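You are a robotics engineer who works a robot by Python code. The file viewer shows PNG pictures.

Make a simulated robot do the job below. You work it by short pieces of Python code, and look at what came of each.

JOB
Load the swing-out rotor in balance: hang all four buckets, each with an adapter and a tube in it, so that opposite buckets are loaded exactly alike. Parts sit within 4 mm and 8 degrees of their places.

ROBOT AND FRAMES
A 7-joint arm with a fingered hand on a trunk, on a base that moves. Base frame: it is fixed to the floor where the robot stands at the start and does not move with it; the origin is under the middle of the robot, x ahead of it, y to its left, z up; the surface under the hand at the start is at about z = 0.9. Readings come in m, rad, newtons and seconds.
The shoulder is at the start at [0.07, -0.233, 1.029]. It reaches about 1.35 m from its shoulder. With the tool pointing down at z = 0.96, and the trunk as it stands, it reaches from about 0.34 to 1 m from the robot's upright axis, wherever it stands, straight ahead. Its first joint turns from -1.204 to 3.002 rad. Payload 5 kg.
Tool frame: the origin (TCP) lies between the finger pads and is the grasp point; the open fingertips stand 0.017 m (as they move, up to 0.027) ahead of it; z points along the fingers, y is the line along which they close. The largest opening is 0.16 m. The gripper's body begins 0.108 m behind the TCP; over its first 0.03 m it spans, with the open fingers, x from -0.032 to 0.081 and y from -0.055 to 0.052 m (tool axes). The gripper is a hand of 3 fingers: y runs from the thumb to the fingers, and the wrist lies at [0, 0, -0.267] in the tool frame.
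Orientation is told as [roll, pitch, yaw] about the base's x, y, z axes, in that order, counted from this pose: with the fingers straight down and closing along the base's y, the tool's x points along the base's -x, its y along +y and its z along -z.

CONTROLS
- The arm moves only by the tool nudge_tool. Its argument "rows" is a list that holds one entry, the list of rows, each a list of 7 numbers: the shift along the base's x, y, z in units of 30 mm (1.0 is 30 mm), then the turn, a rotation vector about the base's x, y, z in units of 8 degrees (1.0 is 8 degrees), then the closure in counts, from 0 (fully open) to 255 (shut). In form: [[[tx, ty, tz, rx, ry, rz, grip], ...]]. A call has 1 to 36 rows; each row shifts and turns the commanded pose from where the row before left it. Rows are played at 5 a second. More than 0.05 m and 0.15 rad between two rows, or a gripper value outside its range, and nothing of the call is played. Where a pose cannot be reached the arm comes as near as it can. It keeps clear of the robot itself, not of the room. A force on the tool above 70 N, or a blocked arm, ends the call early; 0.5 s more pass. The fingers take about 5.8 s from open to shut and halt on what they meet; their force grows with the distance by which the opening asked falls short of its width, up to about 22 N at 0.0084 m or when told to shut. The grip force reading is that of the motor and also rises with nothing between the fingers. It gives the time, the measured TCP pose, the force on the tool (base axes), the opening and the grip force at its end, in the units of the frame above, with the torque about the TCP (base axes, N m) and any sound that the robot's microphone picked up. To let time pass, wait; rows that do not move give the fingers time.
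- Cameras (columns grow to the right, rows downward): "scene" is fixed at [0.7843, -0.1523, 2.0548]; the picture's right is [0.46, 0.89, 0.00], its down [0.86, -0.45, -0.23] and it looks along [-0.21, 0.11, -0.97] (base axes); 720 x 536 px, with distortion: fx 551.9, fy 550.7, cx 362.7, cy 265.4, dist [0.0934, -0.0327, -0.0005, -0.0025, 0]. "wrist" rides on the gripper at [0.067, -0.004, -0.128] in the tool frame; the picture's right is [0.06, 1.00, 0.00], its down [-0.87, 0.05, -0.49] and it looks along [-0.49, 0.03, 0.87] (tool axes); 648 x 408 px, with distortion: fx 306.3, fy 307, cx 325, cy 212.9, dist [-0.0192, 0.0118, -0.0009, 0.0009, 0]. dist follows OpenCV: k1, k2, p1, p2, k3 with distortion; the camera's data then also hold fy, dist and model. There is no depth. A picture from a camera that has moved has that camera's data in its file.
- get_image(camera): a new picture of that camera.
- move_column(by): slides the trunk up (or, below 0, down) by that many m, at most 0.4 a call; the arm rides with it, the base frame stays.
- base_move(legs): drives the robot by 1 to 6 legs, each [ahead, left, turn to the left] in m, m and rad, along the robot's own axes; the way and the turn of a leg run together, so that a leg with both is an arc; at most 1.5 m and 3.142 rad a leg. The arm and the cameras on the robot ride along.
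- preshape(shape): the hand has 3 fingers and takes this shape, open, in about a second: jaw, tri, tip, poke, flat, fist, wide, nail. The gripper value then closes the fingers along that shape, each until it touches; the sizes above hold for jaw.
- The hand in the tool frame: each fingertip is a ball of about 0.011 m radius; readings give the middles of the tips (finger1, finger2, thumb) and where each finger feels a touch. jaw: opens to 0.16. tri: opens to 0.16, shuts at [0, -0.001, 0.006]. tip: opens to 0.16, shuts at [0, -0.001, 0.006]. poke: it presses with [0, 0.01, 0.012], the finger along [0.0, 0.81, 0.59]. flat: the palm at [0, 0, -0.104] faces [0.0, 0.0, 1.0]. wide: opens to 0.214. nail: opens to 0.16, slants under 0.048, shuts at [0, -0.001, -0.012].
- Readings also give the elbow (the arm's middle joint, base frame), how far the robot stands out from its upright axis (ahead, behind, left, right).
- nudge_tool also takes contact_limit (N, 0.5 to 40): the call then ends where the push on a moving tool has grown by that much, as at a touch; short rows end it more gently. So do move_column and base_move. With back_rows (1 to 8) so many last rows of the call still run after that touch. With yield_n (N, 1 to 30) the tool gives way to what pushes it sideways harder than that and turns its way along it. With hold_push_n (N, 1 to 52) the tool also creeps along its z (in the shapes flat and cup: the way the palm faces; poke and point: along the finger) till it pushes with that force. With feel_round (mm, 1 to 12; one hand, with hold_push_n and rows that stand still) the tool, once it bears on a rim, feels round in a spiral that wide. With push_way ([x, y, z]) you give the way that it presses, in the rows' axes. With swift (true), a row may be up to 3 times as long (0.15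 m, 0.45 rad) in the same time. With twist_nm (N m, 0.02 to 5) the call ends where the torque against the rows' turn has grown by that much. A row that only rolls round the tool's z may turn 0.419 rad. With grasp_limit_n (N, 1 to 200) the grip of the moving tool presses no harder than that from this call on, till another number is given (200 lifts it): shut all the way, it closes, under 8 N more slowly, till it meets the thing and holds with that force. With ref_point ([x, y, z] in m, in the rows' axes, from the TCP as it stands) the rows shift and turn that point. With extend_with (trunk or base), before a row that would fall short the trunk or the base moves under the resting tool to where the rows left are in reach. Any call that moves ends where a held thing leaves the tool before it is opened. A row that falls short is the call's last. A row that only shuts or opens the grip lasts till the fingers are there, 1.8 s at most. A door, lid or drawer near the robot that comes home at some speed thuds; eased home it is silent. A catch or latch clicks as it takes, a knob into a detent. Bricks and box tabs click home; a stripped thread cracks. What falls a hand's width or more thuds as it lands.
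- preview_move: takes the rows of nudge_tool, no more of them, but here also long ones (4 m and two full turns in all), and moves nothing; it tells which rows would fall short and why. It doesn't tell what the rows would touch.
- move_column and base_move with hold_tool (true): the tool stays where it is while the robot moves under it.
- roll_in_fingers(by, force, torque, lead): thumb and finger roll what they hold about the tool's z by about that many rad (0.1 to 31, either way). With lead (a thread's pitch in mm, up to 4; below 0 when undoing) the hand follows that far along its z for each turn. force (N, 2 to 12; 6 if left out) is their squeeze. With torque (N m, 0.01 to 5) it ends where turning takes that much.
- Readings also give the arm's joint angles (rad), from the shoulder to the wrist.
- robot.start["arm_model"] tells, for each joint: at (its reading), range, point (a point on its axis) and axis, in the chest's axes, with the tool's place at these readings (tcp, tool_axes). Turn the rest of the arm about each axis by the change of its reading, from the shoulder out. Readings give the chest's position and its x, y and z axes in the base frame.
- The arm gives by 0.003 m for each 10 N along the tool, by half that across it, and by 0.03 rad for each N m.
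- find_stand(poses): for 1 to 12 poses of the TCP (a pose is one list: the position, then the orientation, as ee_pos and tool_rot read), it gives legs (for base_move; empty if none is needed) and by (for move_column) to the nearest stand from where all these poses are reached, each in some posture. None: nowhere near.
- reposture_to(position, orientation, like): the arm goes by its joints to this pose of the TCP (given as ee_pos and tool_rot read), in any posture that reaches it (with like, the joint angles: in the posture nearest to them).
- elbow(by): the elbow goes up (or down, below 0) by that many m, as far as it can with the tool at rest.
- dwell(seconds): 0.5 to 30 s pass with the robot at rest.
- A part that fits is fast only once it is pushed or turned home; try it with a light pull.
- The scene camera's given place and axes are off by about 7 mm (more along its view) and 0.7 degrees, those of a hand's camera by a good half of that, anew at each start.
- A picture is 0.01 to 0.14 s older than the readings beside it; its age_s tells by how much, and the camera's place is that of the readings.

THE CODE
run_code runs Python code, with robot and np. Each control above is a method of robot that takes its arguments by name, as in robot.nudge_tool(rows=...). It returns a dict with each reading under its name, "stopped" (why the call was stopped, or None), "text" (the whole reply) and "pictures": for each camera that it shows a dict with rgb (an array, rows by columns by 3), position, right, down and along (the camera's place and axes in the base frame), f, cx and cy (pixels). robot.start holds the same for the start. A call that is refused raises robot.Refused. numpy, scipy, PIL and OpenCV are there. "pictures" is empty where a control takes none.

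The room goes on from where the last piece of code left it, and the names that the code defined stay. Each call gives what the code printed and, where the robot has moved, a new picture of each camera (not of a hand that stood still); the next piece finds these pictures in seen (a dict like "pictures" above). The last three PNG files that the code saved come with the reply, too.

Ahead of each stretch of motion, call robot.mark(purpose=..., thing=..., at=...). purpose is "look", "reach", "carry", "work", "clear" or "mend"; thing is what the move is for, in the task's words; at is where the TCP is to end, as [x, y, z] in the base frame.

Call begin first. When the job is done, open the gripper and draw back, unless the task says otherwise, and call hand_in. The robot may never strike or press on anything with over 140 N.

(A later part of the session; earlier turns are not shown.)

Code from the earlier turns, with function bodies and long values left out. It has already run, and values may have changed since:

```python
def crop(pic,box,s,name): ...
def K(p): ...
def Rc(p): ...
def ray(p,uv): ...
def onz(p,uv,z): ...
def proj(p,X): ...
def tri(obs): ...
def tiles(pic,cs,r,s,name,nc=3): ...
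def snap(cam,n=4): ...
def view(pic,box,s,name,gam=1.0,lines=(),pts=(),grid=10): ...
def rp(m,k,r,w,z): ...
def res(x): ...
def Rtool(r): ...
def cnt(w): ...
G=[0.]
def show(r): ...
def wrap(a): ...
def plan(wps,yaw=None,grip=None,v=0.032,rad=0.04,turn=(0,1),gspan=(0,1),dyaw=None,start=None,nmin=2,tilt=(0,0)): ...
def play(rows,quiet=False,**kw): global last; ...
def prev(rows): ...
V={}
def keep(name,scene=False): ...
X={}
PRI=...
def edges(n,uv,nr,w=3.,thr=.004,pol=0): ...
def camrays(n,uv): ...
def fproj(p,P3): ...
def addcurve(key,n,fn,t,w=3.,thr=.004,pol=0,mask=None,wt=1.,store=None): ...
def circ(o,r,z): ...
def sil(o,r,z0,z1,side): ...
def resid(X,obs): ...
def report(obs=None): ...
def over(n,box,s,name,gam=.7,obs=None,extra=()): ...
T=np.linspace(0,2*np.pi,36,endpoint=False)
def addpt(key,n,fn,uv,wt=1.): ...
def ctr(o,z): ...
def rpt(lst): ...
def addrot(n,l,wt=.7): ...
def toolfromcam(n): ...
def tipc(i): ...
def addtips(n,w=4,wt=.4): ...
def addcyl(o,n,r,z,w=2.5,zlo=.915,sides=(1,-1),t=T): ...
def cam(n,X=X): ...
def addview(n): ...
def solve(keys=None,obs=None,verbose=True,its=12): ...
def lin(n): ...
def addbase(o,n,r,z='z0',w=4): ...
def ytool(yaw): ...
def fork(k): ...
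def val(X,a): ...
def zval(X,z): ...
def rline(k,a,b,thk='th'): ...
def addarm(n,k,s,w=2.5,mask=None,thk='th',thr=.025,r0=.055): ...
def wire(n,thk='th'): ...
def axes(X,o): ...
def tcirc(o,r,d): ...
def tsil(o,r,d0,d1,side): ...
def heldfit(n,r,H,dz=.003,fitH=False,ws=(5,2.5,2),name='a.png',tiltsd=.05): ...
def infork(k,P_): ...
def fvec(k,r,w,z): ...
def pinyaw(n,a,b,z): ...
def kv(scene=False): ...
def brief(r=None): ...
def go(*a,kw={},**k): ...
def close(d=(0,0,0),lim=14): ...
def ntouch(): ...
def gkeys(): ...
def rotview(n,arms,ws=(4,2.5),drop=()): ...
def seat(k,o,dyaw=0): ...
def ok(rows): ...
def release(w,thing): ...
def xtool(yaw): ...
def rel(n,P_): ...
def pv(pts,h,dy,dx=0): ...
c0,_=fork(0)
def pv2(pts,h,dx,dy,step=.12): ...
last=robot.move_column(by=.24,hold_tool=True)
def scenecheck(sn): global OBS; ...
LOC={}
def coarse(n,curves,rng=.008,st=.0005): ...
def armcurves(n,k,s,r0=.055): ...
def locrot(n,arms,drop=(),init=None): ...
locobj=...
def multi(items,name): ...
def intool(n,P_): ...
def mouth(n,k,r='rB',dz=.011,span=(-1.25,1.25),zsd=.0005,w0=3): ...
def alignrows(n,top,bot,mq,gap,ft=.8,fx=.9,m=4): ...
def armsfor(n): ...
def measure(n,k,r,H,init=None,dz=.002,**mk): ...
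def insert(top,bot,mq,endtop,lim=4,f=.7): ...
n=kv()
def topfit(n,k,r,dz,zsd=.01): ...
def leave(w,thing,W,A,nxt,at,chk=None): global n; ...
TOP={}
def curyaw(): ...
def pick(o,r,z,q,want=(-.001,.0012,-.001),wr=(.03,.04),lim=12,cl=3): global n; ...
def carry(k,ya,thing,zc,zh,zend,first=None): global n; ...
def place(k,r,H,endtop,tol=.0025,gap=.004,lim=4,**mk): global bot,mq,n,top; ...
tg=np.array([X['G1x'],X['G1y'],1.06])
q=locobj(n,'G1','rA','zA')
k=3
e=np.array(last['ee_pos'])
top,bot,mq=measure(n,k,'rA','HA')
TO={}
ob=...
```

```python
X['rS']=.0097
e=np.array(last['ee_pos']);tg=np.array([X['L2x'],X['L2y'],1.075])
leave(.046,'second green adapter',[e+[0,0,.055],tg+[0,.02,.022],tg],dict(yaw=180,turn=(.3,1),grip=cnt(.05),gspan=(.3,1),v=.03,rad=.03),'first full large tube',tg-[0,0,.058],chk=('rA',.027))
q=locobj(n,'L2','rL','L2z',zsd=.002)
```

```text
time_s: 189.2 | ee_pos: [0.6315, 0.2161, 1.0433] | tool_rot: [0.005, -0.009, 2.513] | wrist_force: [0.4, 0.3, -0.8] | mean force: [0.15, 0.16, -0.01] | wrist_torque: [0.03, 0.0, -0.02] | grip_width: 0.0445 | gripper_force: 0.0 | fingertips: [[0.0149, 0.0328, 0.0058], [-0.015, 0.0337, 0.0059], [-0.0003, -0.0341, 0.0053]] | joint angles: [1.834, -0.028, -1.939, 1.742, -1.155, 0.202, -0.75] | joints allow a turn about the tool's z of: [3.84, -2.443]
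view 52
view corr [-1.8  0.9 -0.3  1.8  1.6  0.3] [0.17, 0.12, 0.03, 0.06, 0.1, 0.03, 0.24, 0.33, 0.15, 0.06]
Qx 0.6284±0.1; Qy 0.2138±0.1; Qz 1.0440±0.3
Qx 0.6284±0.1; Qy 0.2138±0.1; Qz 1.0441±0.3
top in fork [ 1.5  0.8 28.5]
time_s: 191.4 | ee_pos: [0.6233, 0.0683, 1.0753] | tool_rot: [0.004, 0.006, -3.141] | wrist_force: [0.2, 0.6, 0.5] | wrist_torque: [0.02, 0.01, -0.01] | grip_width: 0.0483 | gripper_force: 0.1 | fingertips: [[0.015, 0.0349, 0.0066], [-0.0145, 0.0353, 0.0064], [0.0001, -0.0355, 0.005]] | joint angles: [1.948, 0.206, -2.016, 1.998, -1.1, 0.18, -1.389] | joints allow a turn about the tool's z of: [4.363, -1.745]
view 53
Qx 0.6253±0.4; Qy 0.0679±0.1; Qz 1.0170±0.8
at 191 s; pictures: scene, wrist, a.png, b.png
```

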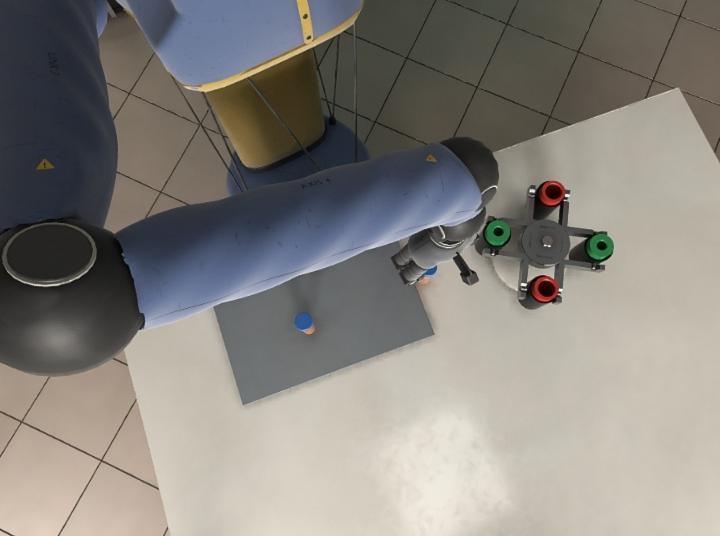

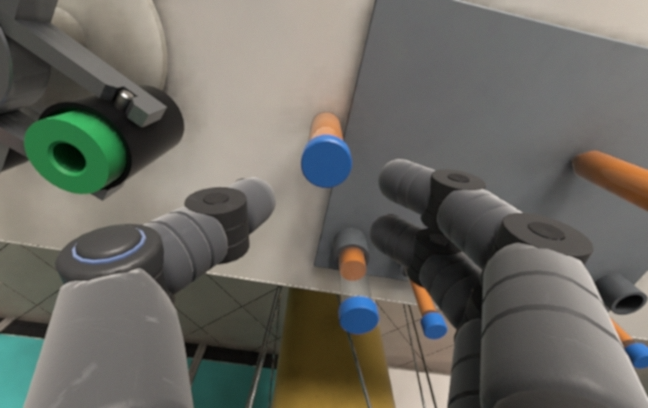

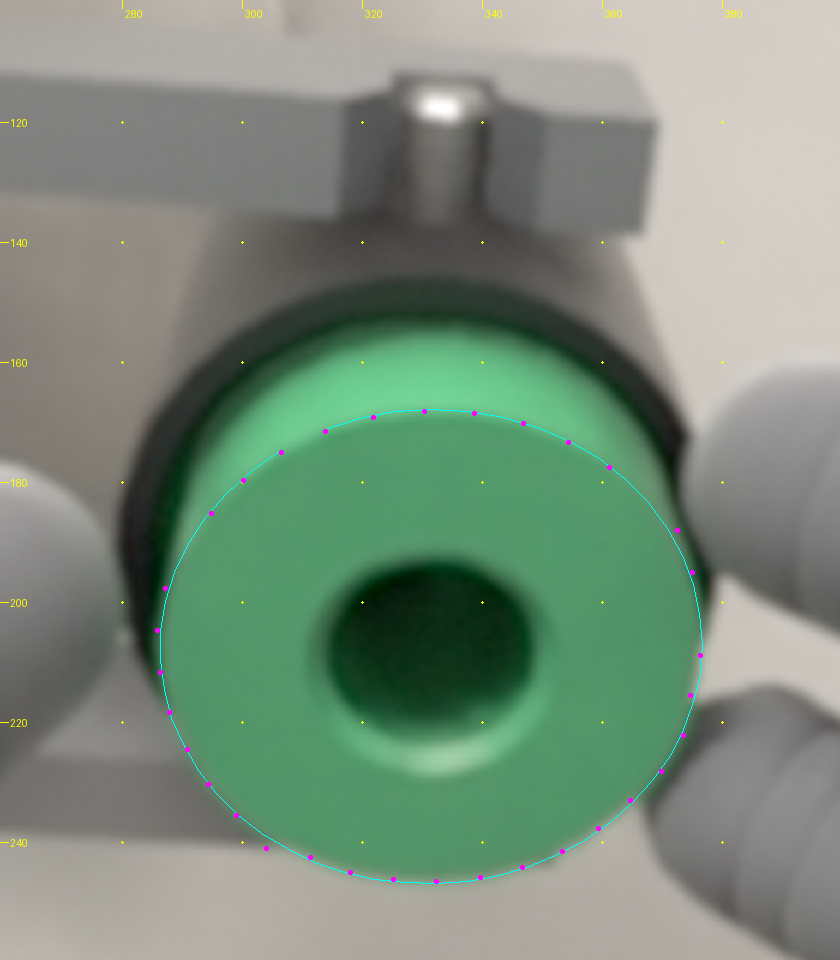

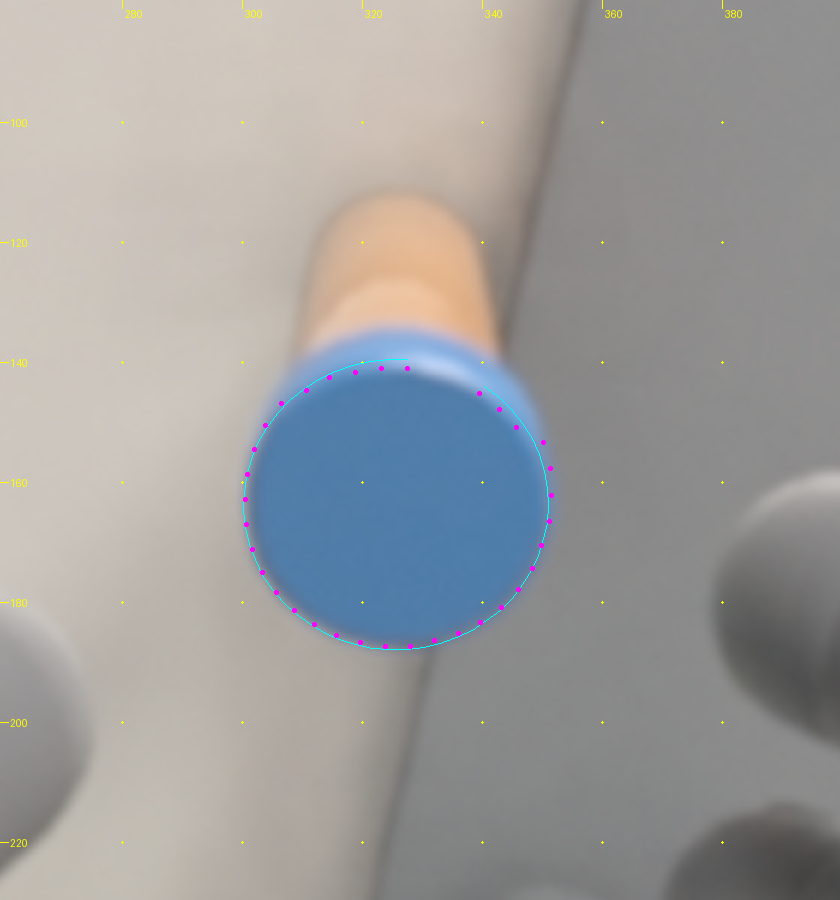

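```python
def down(q,want,cl=2.5):
    global n
    ya=curyaw();tg=rel(n,q+[0,0,want[2]])-want[1]*ytool(ya)-want[0]*xtool(ya)
    rows=plan([tg+[0,0,.035],tg],v=.015,yaw=ya,turn=(0,.5));assert ok(rows)
    rr=play(rows,quiet=True,contact_limit=cl);brief();n=kv();assert not rr['stopped']
def capfit(n,c,r,hc,zsd=.0015,free=(),name='b.png',box=(270,140,390,260)):
    X.update(Qx=c[0],Qy=c[1],Qz=c[2]);PRI['Qz']=(c[2],zsd);O={};p=cam(n);an=np.arctan2(*(p['position']-c)[1::-1])
    C={'far':(circ('Q',r,lambda X:X['Qz']-.0007),an+np.pi+np.linspace(-1.6,1.6,24)),'low':(circ('Q',r,lambda X:X['Qz']-X[hc]),an+np.linspace(-1.3,1.3,20))}
    d=coarse(n,list(C.values()),.008);X['Qx']+=d[0];X['Qy']+=d[1]
    for w in(2.5,1.5):
        for kk,(f,t) in C.items(): addcurve(kk,n,f,t,w=w,store=O,thr=.02)
        solve(['Qx','Qy','Qz',*free],O,verbose=w<2)
    if name: over(n,box,7,name,gam=.7,obs=O)
    return np.array([X['Qx'],X['Qy'],X['Qz']])
X.update(hL=.012,hS=.013)
q=capfit(n,q,'rL','hL',zsd=.0007,free=('rL','hL'),name=None)
WL=np.array([-.0005,.0025,-.001])
down(q,WL);q=capfit(n,q,'rL','hL');print(intool(n,q))
```

```text
Qx 0.6253±0.3; Qy 0.0677±0.1; Qz 1.0170±0.7; rL 0.0166±0.1; hL 0.0126±1.2
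time_s: 194.2 | ee_pos: [0.6263, 0.0704, 1.0168] | tool_rot: [-0.001, -0.001, 3.142] | wrist_force: [-0.5, 1.0, -0.1] | wrist_torque: [0.02, 0.06, -0.01] | grip_width: 0.0484 | gripper_force: 0.0 | fingertips: [[0.015, 0.0349, 0.0066], [-0.0145, 0.0353, 0.0064], [0.0001, -0.0355, 0.005]] | joint angles: [1.866, 0.19, -2.056, 1.96, -1.072, 0.11, -1.414] | joints allow a turn about the tool's z of: [4.363, -1.745]
view 54
Qx 0.6252±0.2; Qy 0.0671±0.1; Qz 1.0174±0.3
[-0.0015  0.0016 -0.0015]
at 194 s; pictures: scene, wrist, b.png
```

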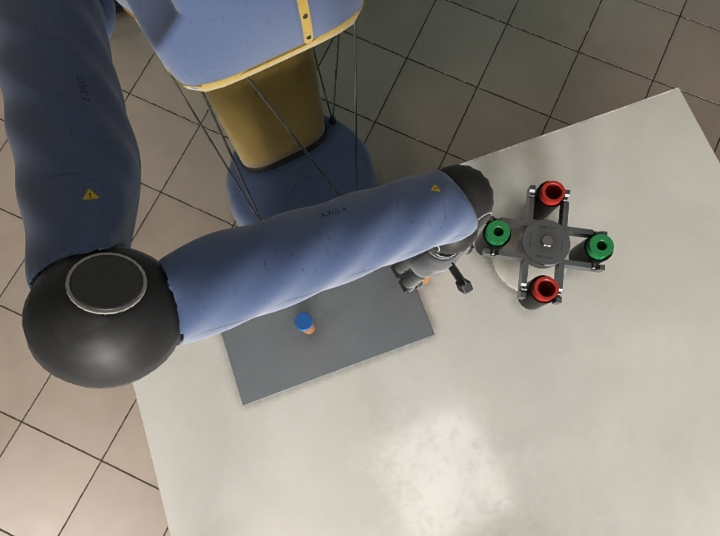

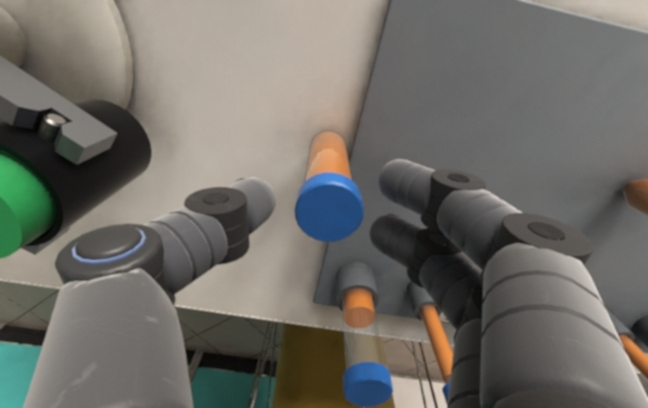

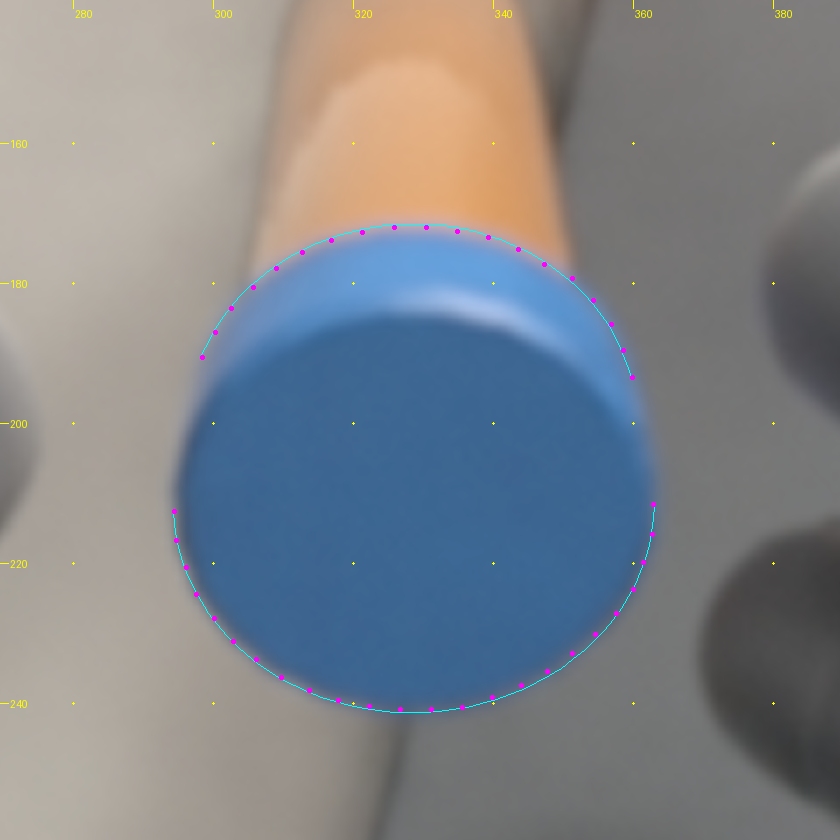

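```python
close(lim=9);assert .018<last['grip_width']<.03 and ntouch()==3
nG=kv()
k=2;carry(k,234,'first full large tube',1.185,1.168,1.075)
locrot(n,armsfor(n))
multi([(nG,(280,100,380,250),6,.7),(n,(280,100,380,250),6,.7)],'a.png')
```

```text
time_s: 196.1 | ee_pos: [0.6261, 0.0705, 1.0168] | tool_rot: [-0.001, -0.001, 3.142] | wrist_force: [0.4, 0.4, 0.3] | mean force: [-0.2, -0.06, 0.23] | wrist_torque: [0.0, -0.03, 0.02] | grip_width: 0.0229 | gripper_force: 7.2 | fingertips: [[0.0149, 0.0233, 0.0062], [-0.0148, 0.025, 0.0063], [-0.0001, -0.0216, 0.0054]] | touch: [[0.0108, 0.0166, 0.0062], [-0.011, 0.0165, 0.0067], [-0.001, -0.0123, 0.0051]] | joint angles: [1.866, 0.19, -2.056, 1.962, -1.072, 0.11, -1.414] | joints allow a turn about the tool's z of: [4.363, -1.745]
view 55
time_s: 200.5 | ee_pos: [0.6076, 0.346, 1.1657] | tool_rot: [-0.002, 0.001, -2.202] | wrist_force: [-0.4, 0.0, -0.3] | wrist_torque: [0.04, -0.01, 0.01] | grip_width: 0.0221 | gripper_force: 8.7 | fingertips: [[0.0147, 0.0234, 0.0058], [-0.0151, 0.0244, 0.0072], [-0.0001, -0.0216, 0.0054]] | touch: [[0.0098, 0.016, 0.0059], [-0.0116, 0.0171, 0.0056], [-0.0009, -0.0142, 0.0056]] | joint angles: [2.091, -0.251, -1.943, 1.583, -1.051, 0.492, -2.21] | joints allow a turn about the tool's z of: [5.236, -0.873]
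view 56
view corr [-2.4  1.   0.1 -0.8  0.4  0.2] [0.42, 0.09, 0.11, 0.03, 0.12, 0.1, 0.06, 0.15, 0.08, 0.2, 0.03, 0.07]
at 201 s; pictures: scene, wrist, a.png
```

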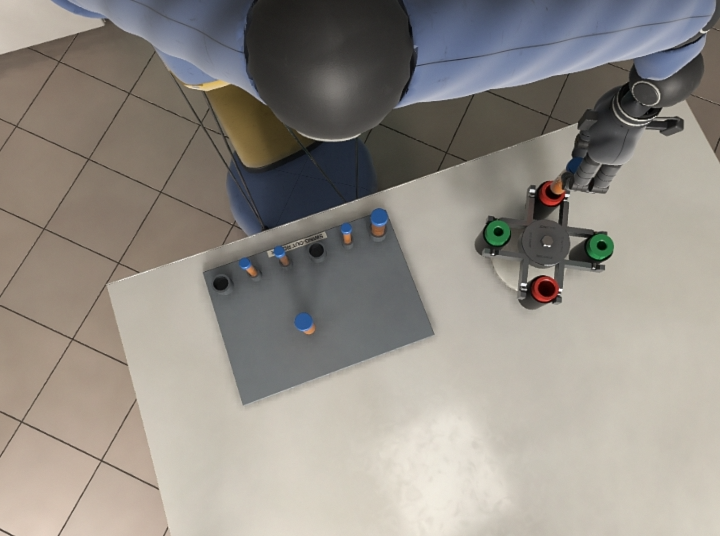

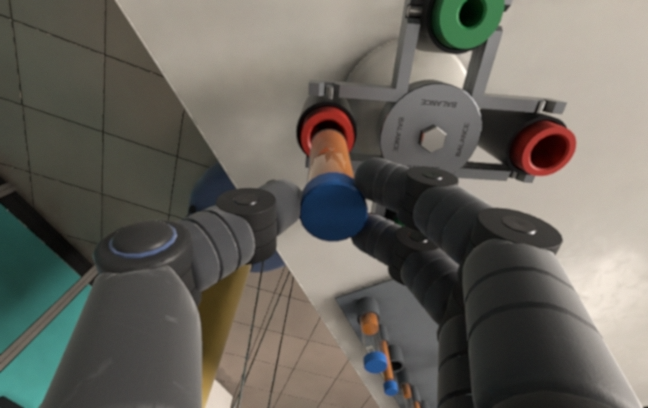

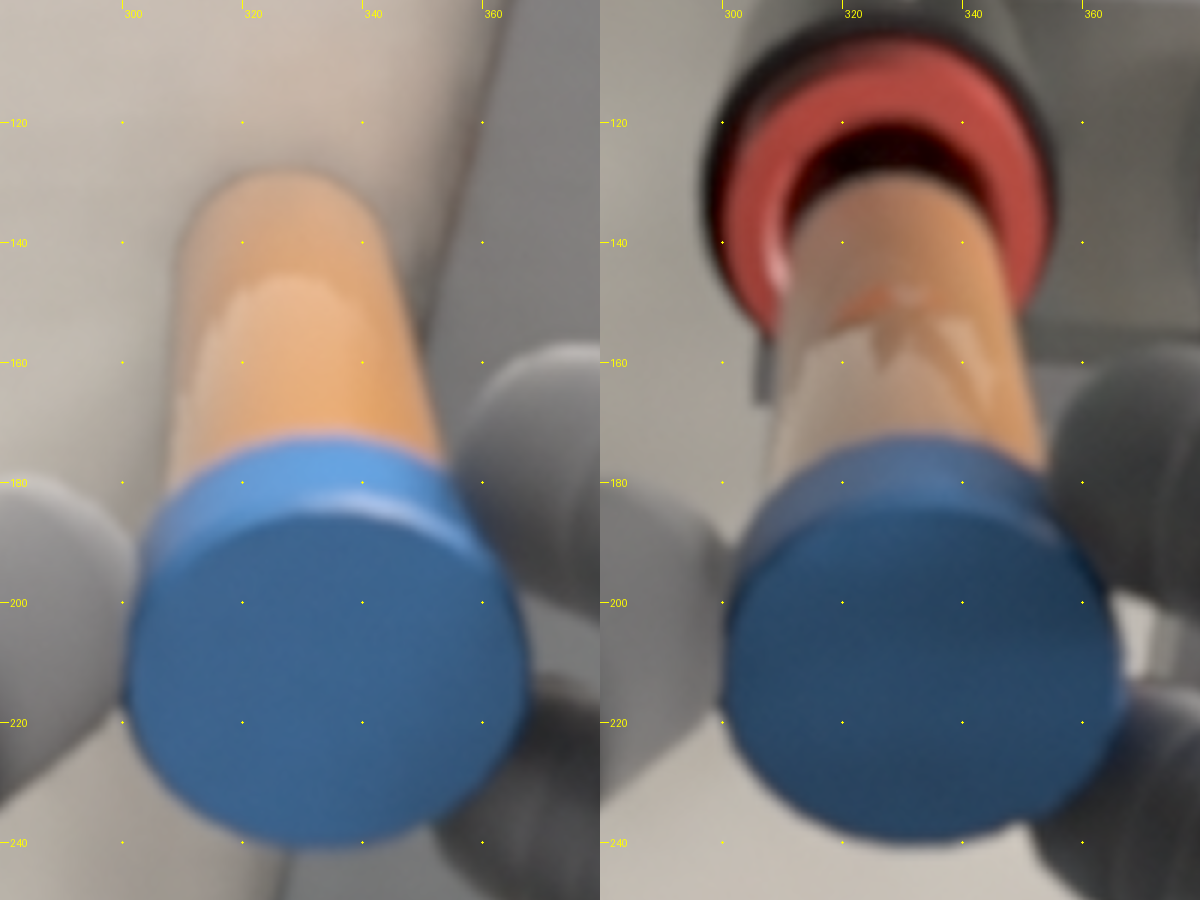

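```python
def tubefit(n,c,ty,free=('Ha','Hb'),name='a.png',zsd=.001):
    r,hc,rt,H={'L':('rL','hL','rTL','HTL'),'S':('rS','hS','rTS','HTS')}[ty]
    p=cam(n);X.update(Hx=c[0],Hy=c[1],Hz=c[2],Ha=0.,Hb=0.);PRI['Hz']=(c[2],zsd);PRI['Ha']=PRI['Hb']=(0,.06);O={}
    an=np.arctan2(*(p['position']-c)[1::-1])
    C={'far':(tcirc('H',r,.0007),an+np.pi+np.linspace(-1.1,.5,16)),'low':(tcirc('H',r,hc),an+np.linspace(-.7,1.,14))}
    d=coarse(n,list(C.values()),.005);X['Hx']+=d[0];X['Hy']+=d[1]
    C['bot']=(tcirc('H',rt,H),an+np.linspace(-1.2,1.2,20))
    if 'Ha' in free:
        d=coarse(n,[C['bot']],BR[0]);X['Ha'],X['Hb']=d/X[H]
    for s in(1,-1): C['s%d'%s]=(tsil('H',rt,.045,.09,s),np.linspace(0,1,8))
    for w in(3,2,1.5):
        for kk,(f,t) in C.items(): addcurve(kk,n,f,t,w=w,store=O,thr=.015)
        solve(['Hx','Hy','Hz',*free],O,verbose=w<2)
    PRI.pop('Hz')
    c,a,u,v=axes(X,'H');b=c+a*.112
    print('in tool',intool(n,c),intool(n,b));LOC.setdefault(n,{}).update(O)
    if name: over(n,(280,95,380,250),6,name,obs=LOC[n])
    return c,b
BR=[.004]
X.update(rTL=.014,HTL=.097);PRI['HTL']=(.097,.01);PRI['rTL']=(.014,.001)
tubefit('54',q,'L',free=('rTL','HTL'),name='b.png')
def amouth(n,k):
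    c=TOP[(k,'rA')].copy();c[2]=X['zt']+.0278;X.update(Qx=c[0],Qy=c[1],Qz=c[2]);O={};p=cam(n);an=np.arctan2(*(p['position']-c)[1::-1])
    t=an+np.r_[np.linspace(-2.1,2.1,36)]
    for w in(2,1.2): addcurve('m',n,circ('Q','rA','Qz'),t,w=w,store=O,thr=.01);solve(['Qx','Qy'],O,verbose=False)
    LOC[n].update(O);q=np.array([X['Qx'],X['Qy'],X['Qz']]);print('adapter top',infork(k,q),'earlier',infork(k,c));return (q+c)/2
p=cam(n);top,bot=tubefit(n,p['ee']+p['Rt']@[-.001,.004,-.0015],'L');mq=amouth(n,k)
print('top',infork(k,top)-infork(k,mq),'bot',infork(k,bot)-infork(k,mq))
over(n,(280,95,380,250),6,'a.png',obs=LOC[n])
sp=cam('S'+n);view(V['S'+n],(525,140,605,220),10,'c.png',.8,lines=[fproj(sp,f(X,sp,t)) for f,t in[(tcirc('H','rL',0),T),(tcirc('H','rTL','HTL'),T),(circ('Q','rA','Qz'),T)]])
```

```text
Hx 0.6250±0.2; Hy 0.0671±0.1; Hz 1.0171±0.4; rTL 0.0136±0.1; HTL 0.0998±0.8
in tool [-0.0016  0.0015 -0.0012] [-0.0013  0.0014  0.1108]
Hx 0.6086±0.2; Hy 0.3439±0.2; Hz 1.1668±0.3; Ha -0.0005±1.9; Hb 0.0289±1.7
in tool [-0.0015  0.0036 -0.0014] [0.0011 0.0017 0.1105]
adapter top [-0.6  0.9 27.8] earlier [-0.4  1.  27.8]
top [ -2.6   2.3 123.4] bot [-0.6 -0.3 11.5]
at 201 s; pictures: b.png, a.png, c.png
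```

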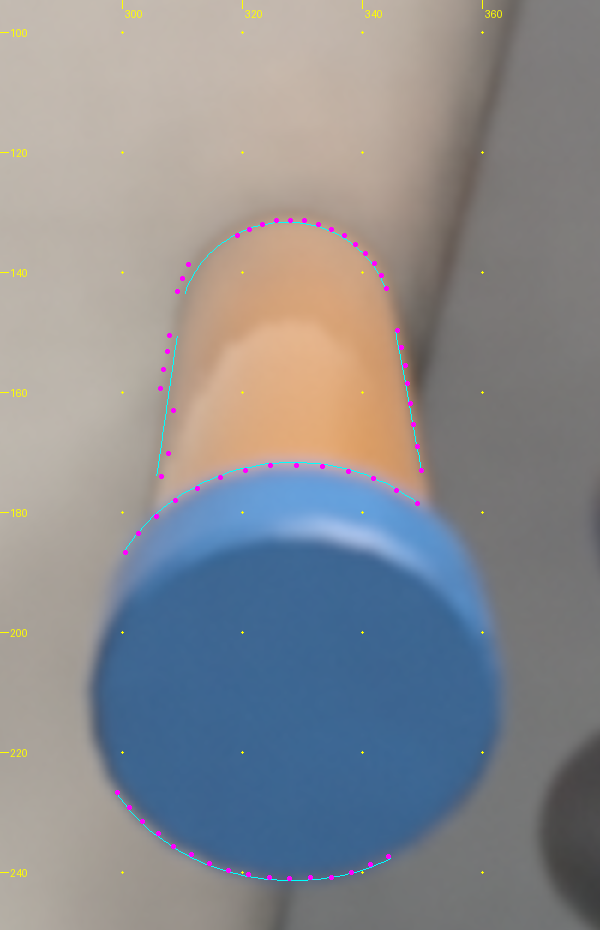

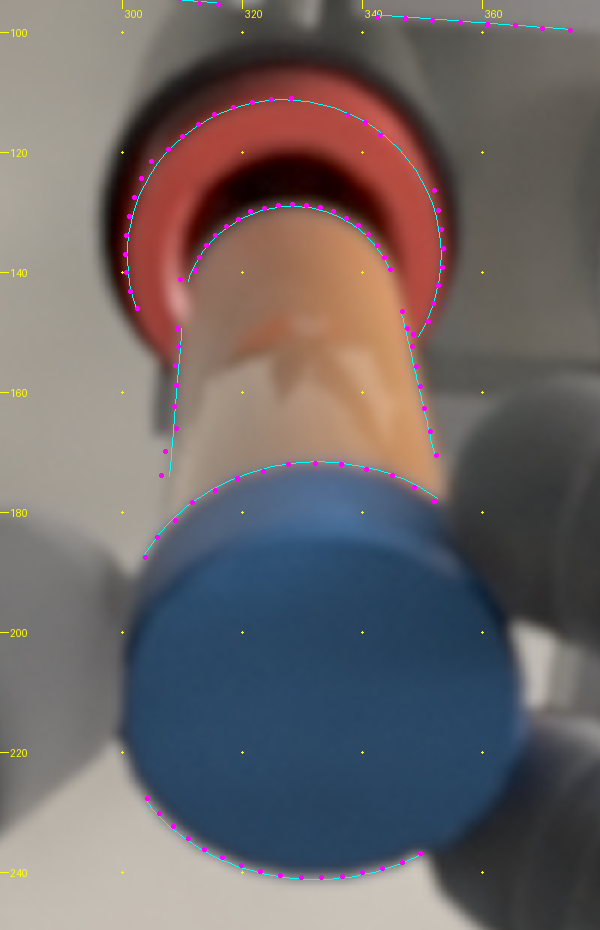

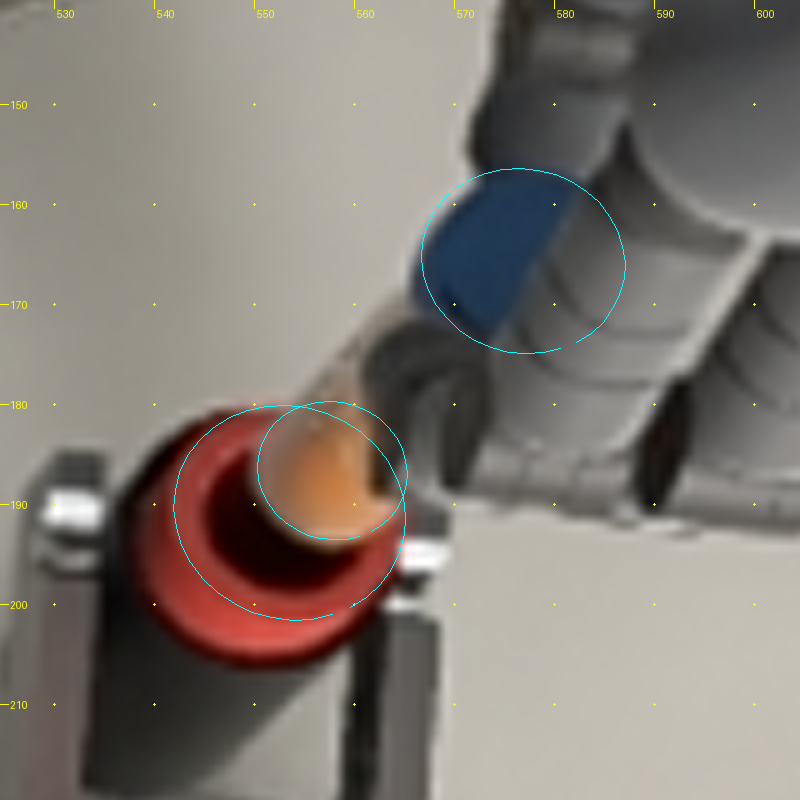

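```python
def tplace(k,ty,endtop,tol=.0022,lim=3):
    global n,top,bot,mq,IH
    IH=intool(n,top);rows=alignrows(n,top,bot,mq,.003)
    assert ok(np.r_[rows,[[0,0,-.16,0,0,0,255]]*20])
    rr=play(rows,quiet=True,contact_limit=2.5);brief();n0=n;n=kv();assert not rr['stopped']
    locrot(n,armsfor(n),init=n0);p=cam(n);top,bot=tubefit(n,p['ee']+p['Rt']@IH,ty);mq=amouth(n,k);IH=intool(n,top)
    print('top',infork(k,top)-infork(k,mq),'bot',infork(k,bot)-infork(k,mq))
    assert np.linalg.norm((bot-mq)[:2])<tol
    insert(top,bot,mq,endtop,lim=lim);n0=n;n=kv()
    locrot(n,armsfor(n),init=n0);p=cam(n);print('top now',infork(k,p['ee']+p['Rt']@IH))
tplace(k,'L',.020)
```

```text
time_s: 201.8 | ee_pos: [0.6072, 0.3503, 1.1586] | tool_rot: [0.009, -0.018, -2.201] | wrist_force: [-0.3, 0.1, 0.5] | wrist_torque: [-0.03, 0.03, 0.01] | grip_width: 0.0221 | gripper_force: 9.2 | fingertips: [[0.0147, 0.0234, 0.0058], [-0.0151, 0.0244, 0.0072], [-0.0001, -0.0216, 0.0054]] | touch: [[0.0098, 0.0162, 0.006], [-0.0111, 0.0172, 0.0058], [-0.001, -0.0128, 0.0057]] | joint angles: [2.087, -0.278, -1.953, 1.562, -1.061, 0.504, -2.215] | joints allow a turn about the tool's z of: [5.236, -0.873]
view 57
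view corr [-1.8  1.9 -0.7 -0.2  0.7  0. ] [0.53, 0.08, 0.1, 0.03, 0.15, 0.08, 0.06, 0.31, 0.11, 0.22, 0.05, 0.14]
Hx 0.6074±0.2; Hy 0.3473±0.2; Hz 1.1587±0.3; Ha -0.0003±1.9; Hb 0.0038±1.7
in tool [-0.0015  0.0036 -0.0013] [0.0012 0.0018 0.1106]
adapter top [-0.6  0.8 27.8] earlier [-0.4  1.  27.8]
top [  0.4   0.3 115.4] bot [ 0.7 -0.1  3.4]
time_s: 206.5 | ee_pos: [0.6085, 0.3488, 1.0738] | tool_rot: [0.011, -0.019, -2.203] | wrist_force: [-0.4, -0.5, 0.0] | wrist_torque: [0.0, 0.01, 0.01] | grip_width: 0.0223 | gripper_force: 8.8 | fingertips: [[0.0147, 0.0234, 0.0058], [-0.0142, 0.0242, 0.006], [-0.0001, -0.0216, 0.0054]] | touch: [[0.01, 0.0163, 0.0056], [-0.01, 0.0166, 0.006], [-0.0009, -0.0136, 0.0048]] | joint angles: [1.984, -0.307, -2.025, 1.55, -1.016, 0.41, -2.204] | joints allow a turn about the tool's z of: [5.411, -0.698] | stopped in row 21: the force on the tool changed by as much as was asked; the commanded pose now lies on the row's line, as far along as the tool got
went 0.08479999999999999 of 0.09536857512321208 23
view 58
view corr [-1.3  0.8  0.6 -0.4  0.2  0.5] [0.35, 0.09, 0.11, 0.07, 0.17, 0.07, 0.06, 0.03, 0.21, 0.14]
top now [-1.7  0.3 58.5]
at 206 s; pictures: scene, wrist, a.png
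```

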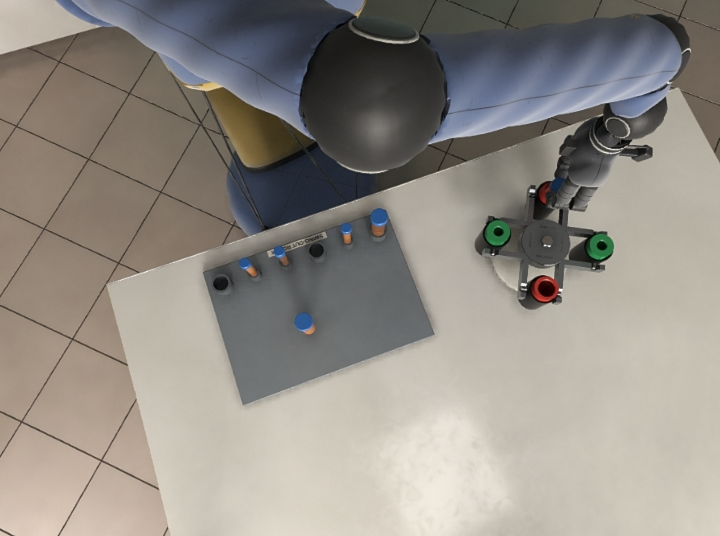

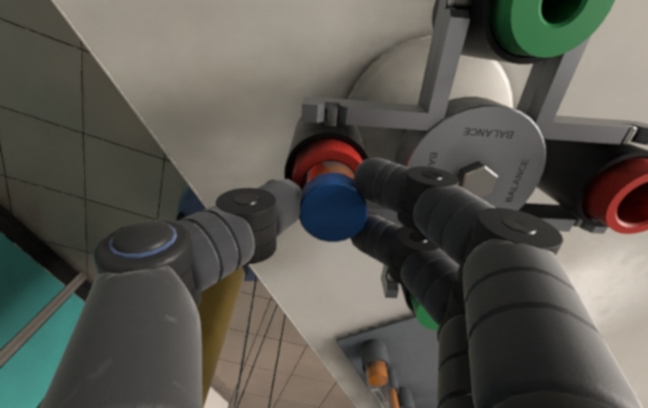

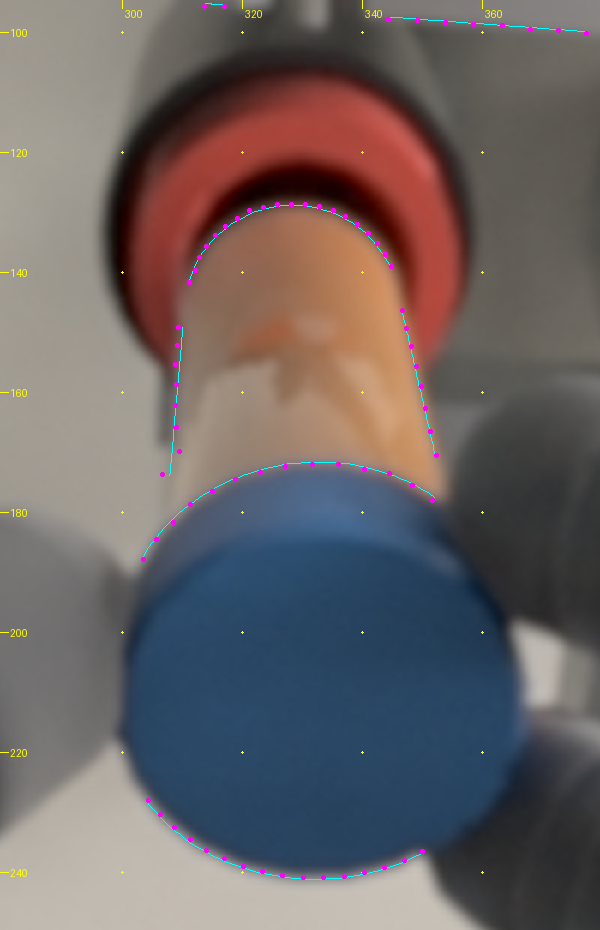

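```python
def tleave(w,thing,ty,W,A,nxt,at,purpose='reach'):
    global n
    G0=G[0];G[0]=cnt(w);good=ok(plan(W,**A));G[0]=G0
    assert good
    n0=n;n=release(w,thing);assert ntouch()==0
    locrot(n,armsfor(n),init=n0);p=cam(n)
    q=capfit(n,p['ee']+p['Rt']@IH,'r'+ty,'h'+ty,zsd=.005,name='a.png',box=(270,95,390,250));TOP[(k,ty)]=q;print('cap',infork(k,q))
    assert infork(k,q)[2]<62
    robot.mark(purpose=purpose,thing=nxt,at=list(map(float,at)))
    go(W,**A);n=kv(True)
e=np.array(last['ee_pos']);tg=np.array([X['L3x'],X['L3y'],1.083]);X['L3z']=1.0255
W=[e+[0,0,.05],tg+[0,.04,.025],tg]
t=pv2([(W[0],234),(tg,225),(tg-[0,0,.06],225),(tg,225),(tg+[.03,.08,.1],225),((c0[0],c0[1],1.185),234)],0,0,0,step=.04);print(t)
assert t=='OK' or t.startswith('[0](')
tleave(.035,'first full large tube','L',W,dict(yaw=225,turn=(.3,1),grip=cnt(.048),gspan=(.3,1),v=.036,rad=.025),'second full large tube',tg-[0,0,.058])
q=capfit(n,np.array([X['L3x'],X['L3y'],X['L3z']]),'rL','hL',box=(270,100,390,220))
```

```text
[0](row 1: the arm would meet the robot's body; 
time_s: 207.6 | ee_pos: [0.6083, 0.3486, 1.0736] | tool_rot: [0.011, -0.019, -2.203] | wrist_force: [-0.2, 0.2, -0.5] | mean force: [0.02, 0.0, 0.22] | wrist_torque: [-0.02, 0.02, 0.0] | grip_width: 0.0361 | gripper_force: 0.0 | fingertips: [[0.0152, 0.0283, 0.0061], [-0.0152, 0.0289, 0.0059], [-0.0002, -0.0306, 0.0054]] | joint angles: [1.984, -0.307, -2.025, 1.55, -1.016, 0.41, -2.204] | joints allow a turn about the tool's z of: [5.411, -0.698]
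view 59
view corr [-1.4  0.8  0.5 -0.8  0.2  0.7] [0.18, 0.05, 0.09, 0.05, 0.13, 0.05, 0.04, 0.09, 0.24, 0.27]
Qx 0.6087±0.1; Qy 0.3460±0.2; Qz 1.0744±0.3
cap [-1.9  1.5 58.8]
time_s: 213.0 | ee_pos: [0.6088, -0.1896, 1.0814] | tool_rot: [0.005, -0.001, -2.348] | wrist_force: [-0.3, 0.4, -0.8] | wrist_torque: [-0.03, 0.0, 0.02] | grip_width: 0.0473 | gripper_force: 0.1 | fingertips: [[0.0152, 0.0338, 0.0073], [-0.0152, 0.0334, 0.0071], [0.0001, -0.0358, 0.0053]] | joint angles: [2.077, 0.646, -2.213, 2.215, -1.091, 0.129, -2.464] | joints allow a turn about the tool's z of: [5.411, -0.524]
view 60
Qx 0.6086±0.2; Qy -0.1890±0.2; Qz 1.0255±0.6
at 213 s; pictures: scene, wrist, a.png, b.png
```

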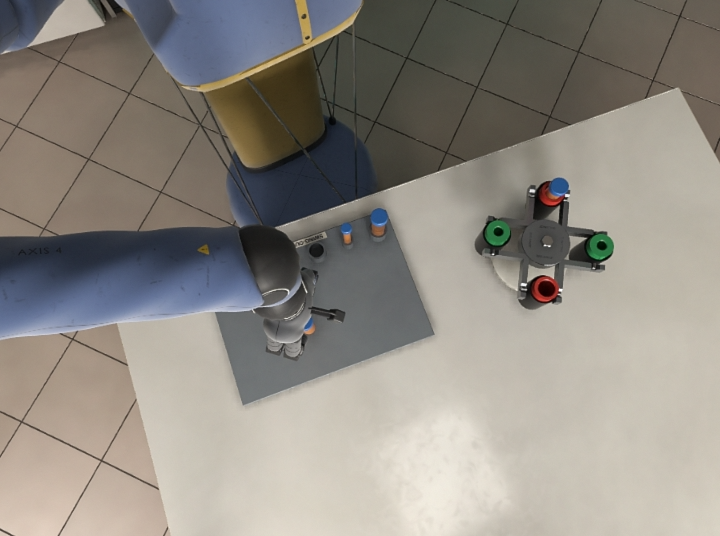

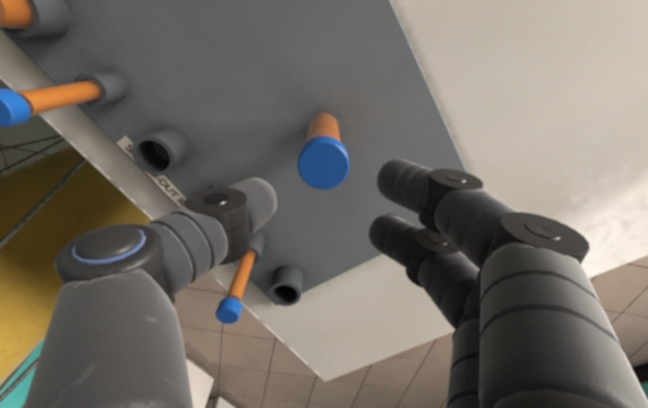

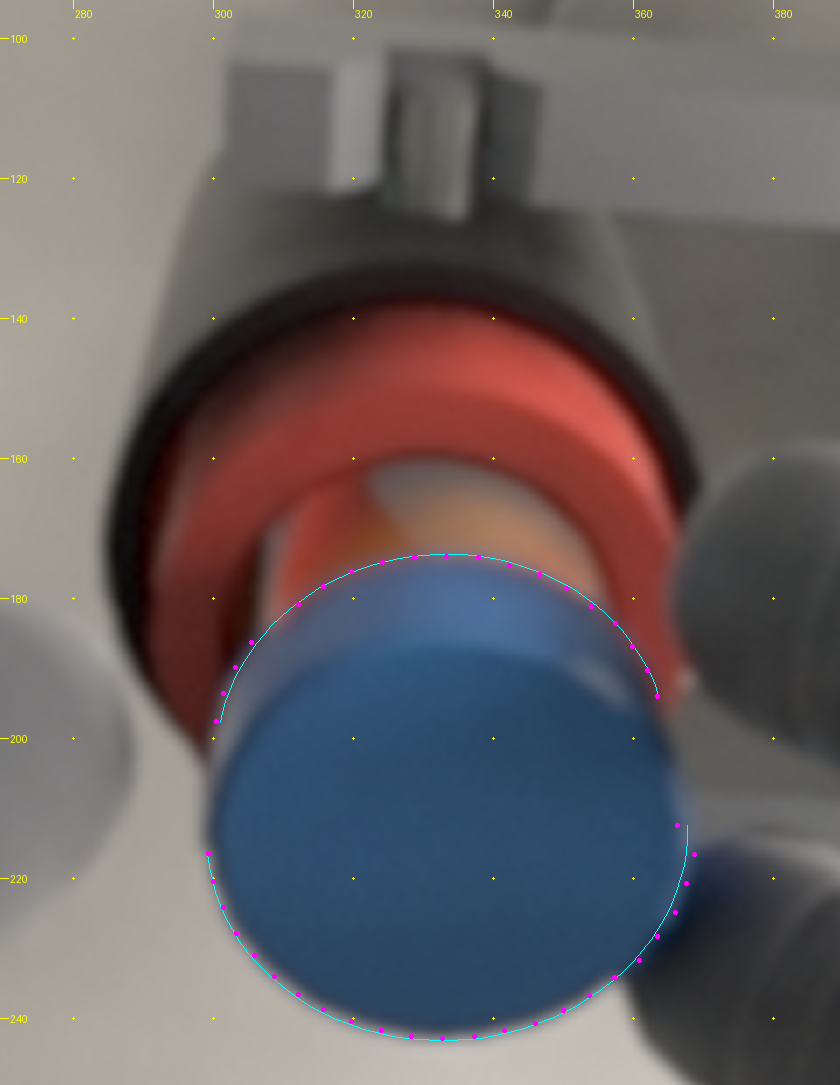

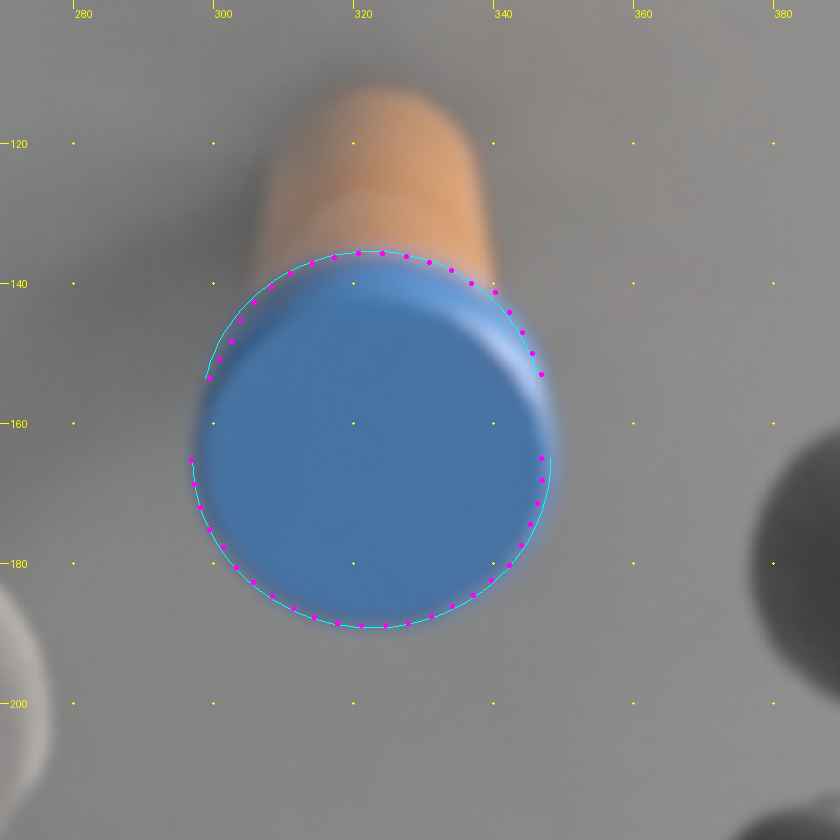

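```python
WL=np.array([-.001,.003,-.001])
down(q,WL);q=capfit(n,q,'rL','hL');t=intool(n,q);print(t);d=t-WL;assert np.abs(d).max()<.004
d=np.where(np.abs(d)>.001,d*.8,0)
close(cam(n)['Rt']@d,lim=9);assert .018<last['grip_width']<.03 and ntouch()==3
k=0;e=np.array(last['ee_pos']);carry(k,234,'second full large tube',1.185,1.168,1.075,first=[e+[0,0,.055],e+[.03,.08,.16]])
def tmeasure(ty,ih):
    global top,bot,mq
    locrot(n,armsfor(n));p=cam(n);top,bot=tubefit(n,p['ee']+p['Rt']@ih,ty,name=None);mq=amouth(n,k)
    print('top',infork(k,top)-infork(k,mq),'bot',infork(k,bot)-infork(k,mq));over(n,(280,95,380,250),6,'a.png',obs=LOC[n])
tmeasure('L',WL)
```

```text
time_s: 215.9 | ee_pos: [0.6072, -0.1852, 1.0237] | tool_rot: [-0.004, 0.0, -2.349] | wrist_force: [-0.4, -0.1, 0.1] | wrist_torque: [0.02, 0.0, 0.0] | grip_width: 0.0471 | gripper_force: 0.1 | fingertips: [[0.0152, 0.0338, 0.0073], [-0.0152, 0.0334, 0.0071], [0.0001, -0.0358, 0.0053]] | joint angles: [1.965, 0.641, -2.215, 2.189, -1.07, 0.035, -2.48] | joints allow a turn about the tool's z of: [5.411, -0.524]
view 61
Qx 0.6093±0.1; Qy -0.1893±0.1; Qz 1.0237±0.3
[-0.0023  0.0034 -0.0006]
time_s: 217.6 | ee_pos: [0.6065, -0.1854, 1.0248] | tool_rot: [-0.004, 0.0, -2.349] | wrist_force: [0.2, 0.3, -0.4] | wrist_torque: [-0.02, -0.01, -0.02] | grip_width: 0.0236 | gripper_force: 6.6 | fingertips: [[0.0142, 0.0203, 0.006], [-0.015, 0.0217, 0.0074], [0.0006, -0.0244, 0.0051]] | touch: [[0.0085, 0.0144, 0.0064], [-0.0108, 0.0155, 0.0075], [-0.0013, -0.0157, 0.0044]] | joint angles: [1.965, 0.642, -2.215, 2.19, -1.07, 0.033, -2.48] | joints allow a turn about the tool's z of: [5.411, -0.524]
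time_s: 222.2 | ee_pos: [0.7614, 0.2357, 1.1675] | tool_rot: [-0.001, 0.003, -2.201] | wrist_force: [0.0, 0.1, -0.3] | wrist_torque: [0.02, 0.06, 0.02] | grip_width: 0.0228 | gripper_force: 8.8 | fingertips: [[0.0142, 0.0203, 0.006], [-0.015, 0.0217, 0.0074], [0.001, -0.0238, 0.005]] | touch: [[0.0083, 0.0143, 0.0064], [-0.012, 0.0151, 0.0068], [-0.0011, -0.0153, 0.005]] | joint angles: [2.012, -0.096, -2.011, 1.431, -1.147, 0.496, -2.545] | joints allow a turn about the tool's z of: [5.585, -0.698]
view 62
view corr [-1.1  0.3 -0.6  0.5  1.2 -0.7] [0.28, 0.11, 0.1, 0.02, 0.01, 0.06, 0.21, 0.16, 0.04, 0.16, 0.32, 0.04]
Hx 0.7607±0.2; Hy 0.2346±0.2; Hz 1.1678±0.4; Ha 0.0247±2.0; Hb 0.0117±1.7
in tool [-0.0013  0.0009 -0.0007] [0.001  0.0026 0.1112]
adapter top [ 0.5  0.9 27.8] earlier [ 0.6  1.1 27.8]
top [ -0.2  -2.8 124.5] bot [ 1.2 -0.1 12.5]
at 222 s; pictures: scene, wrist, b.png, a.png
```

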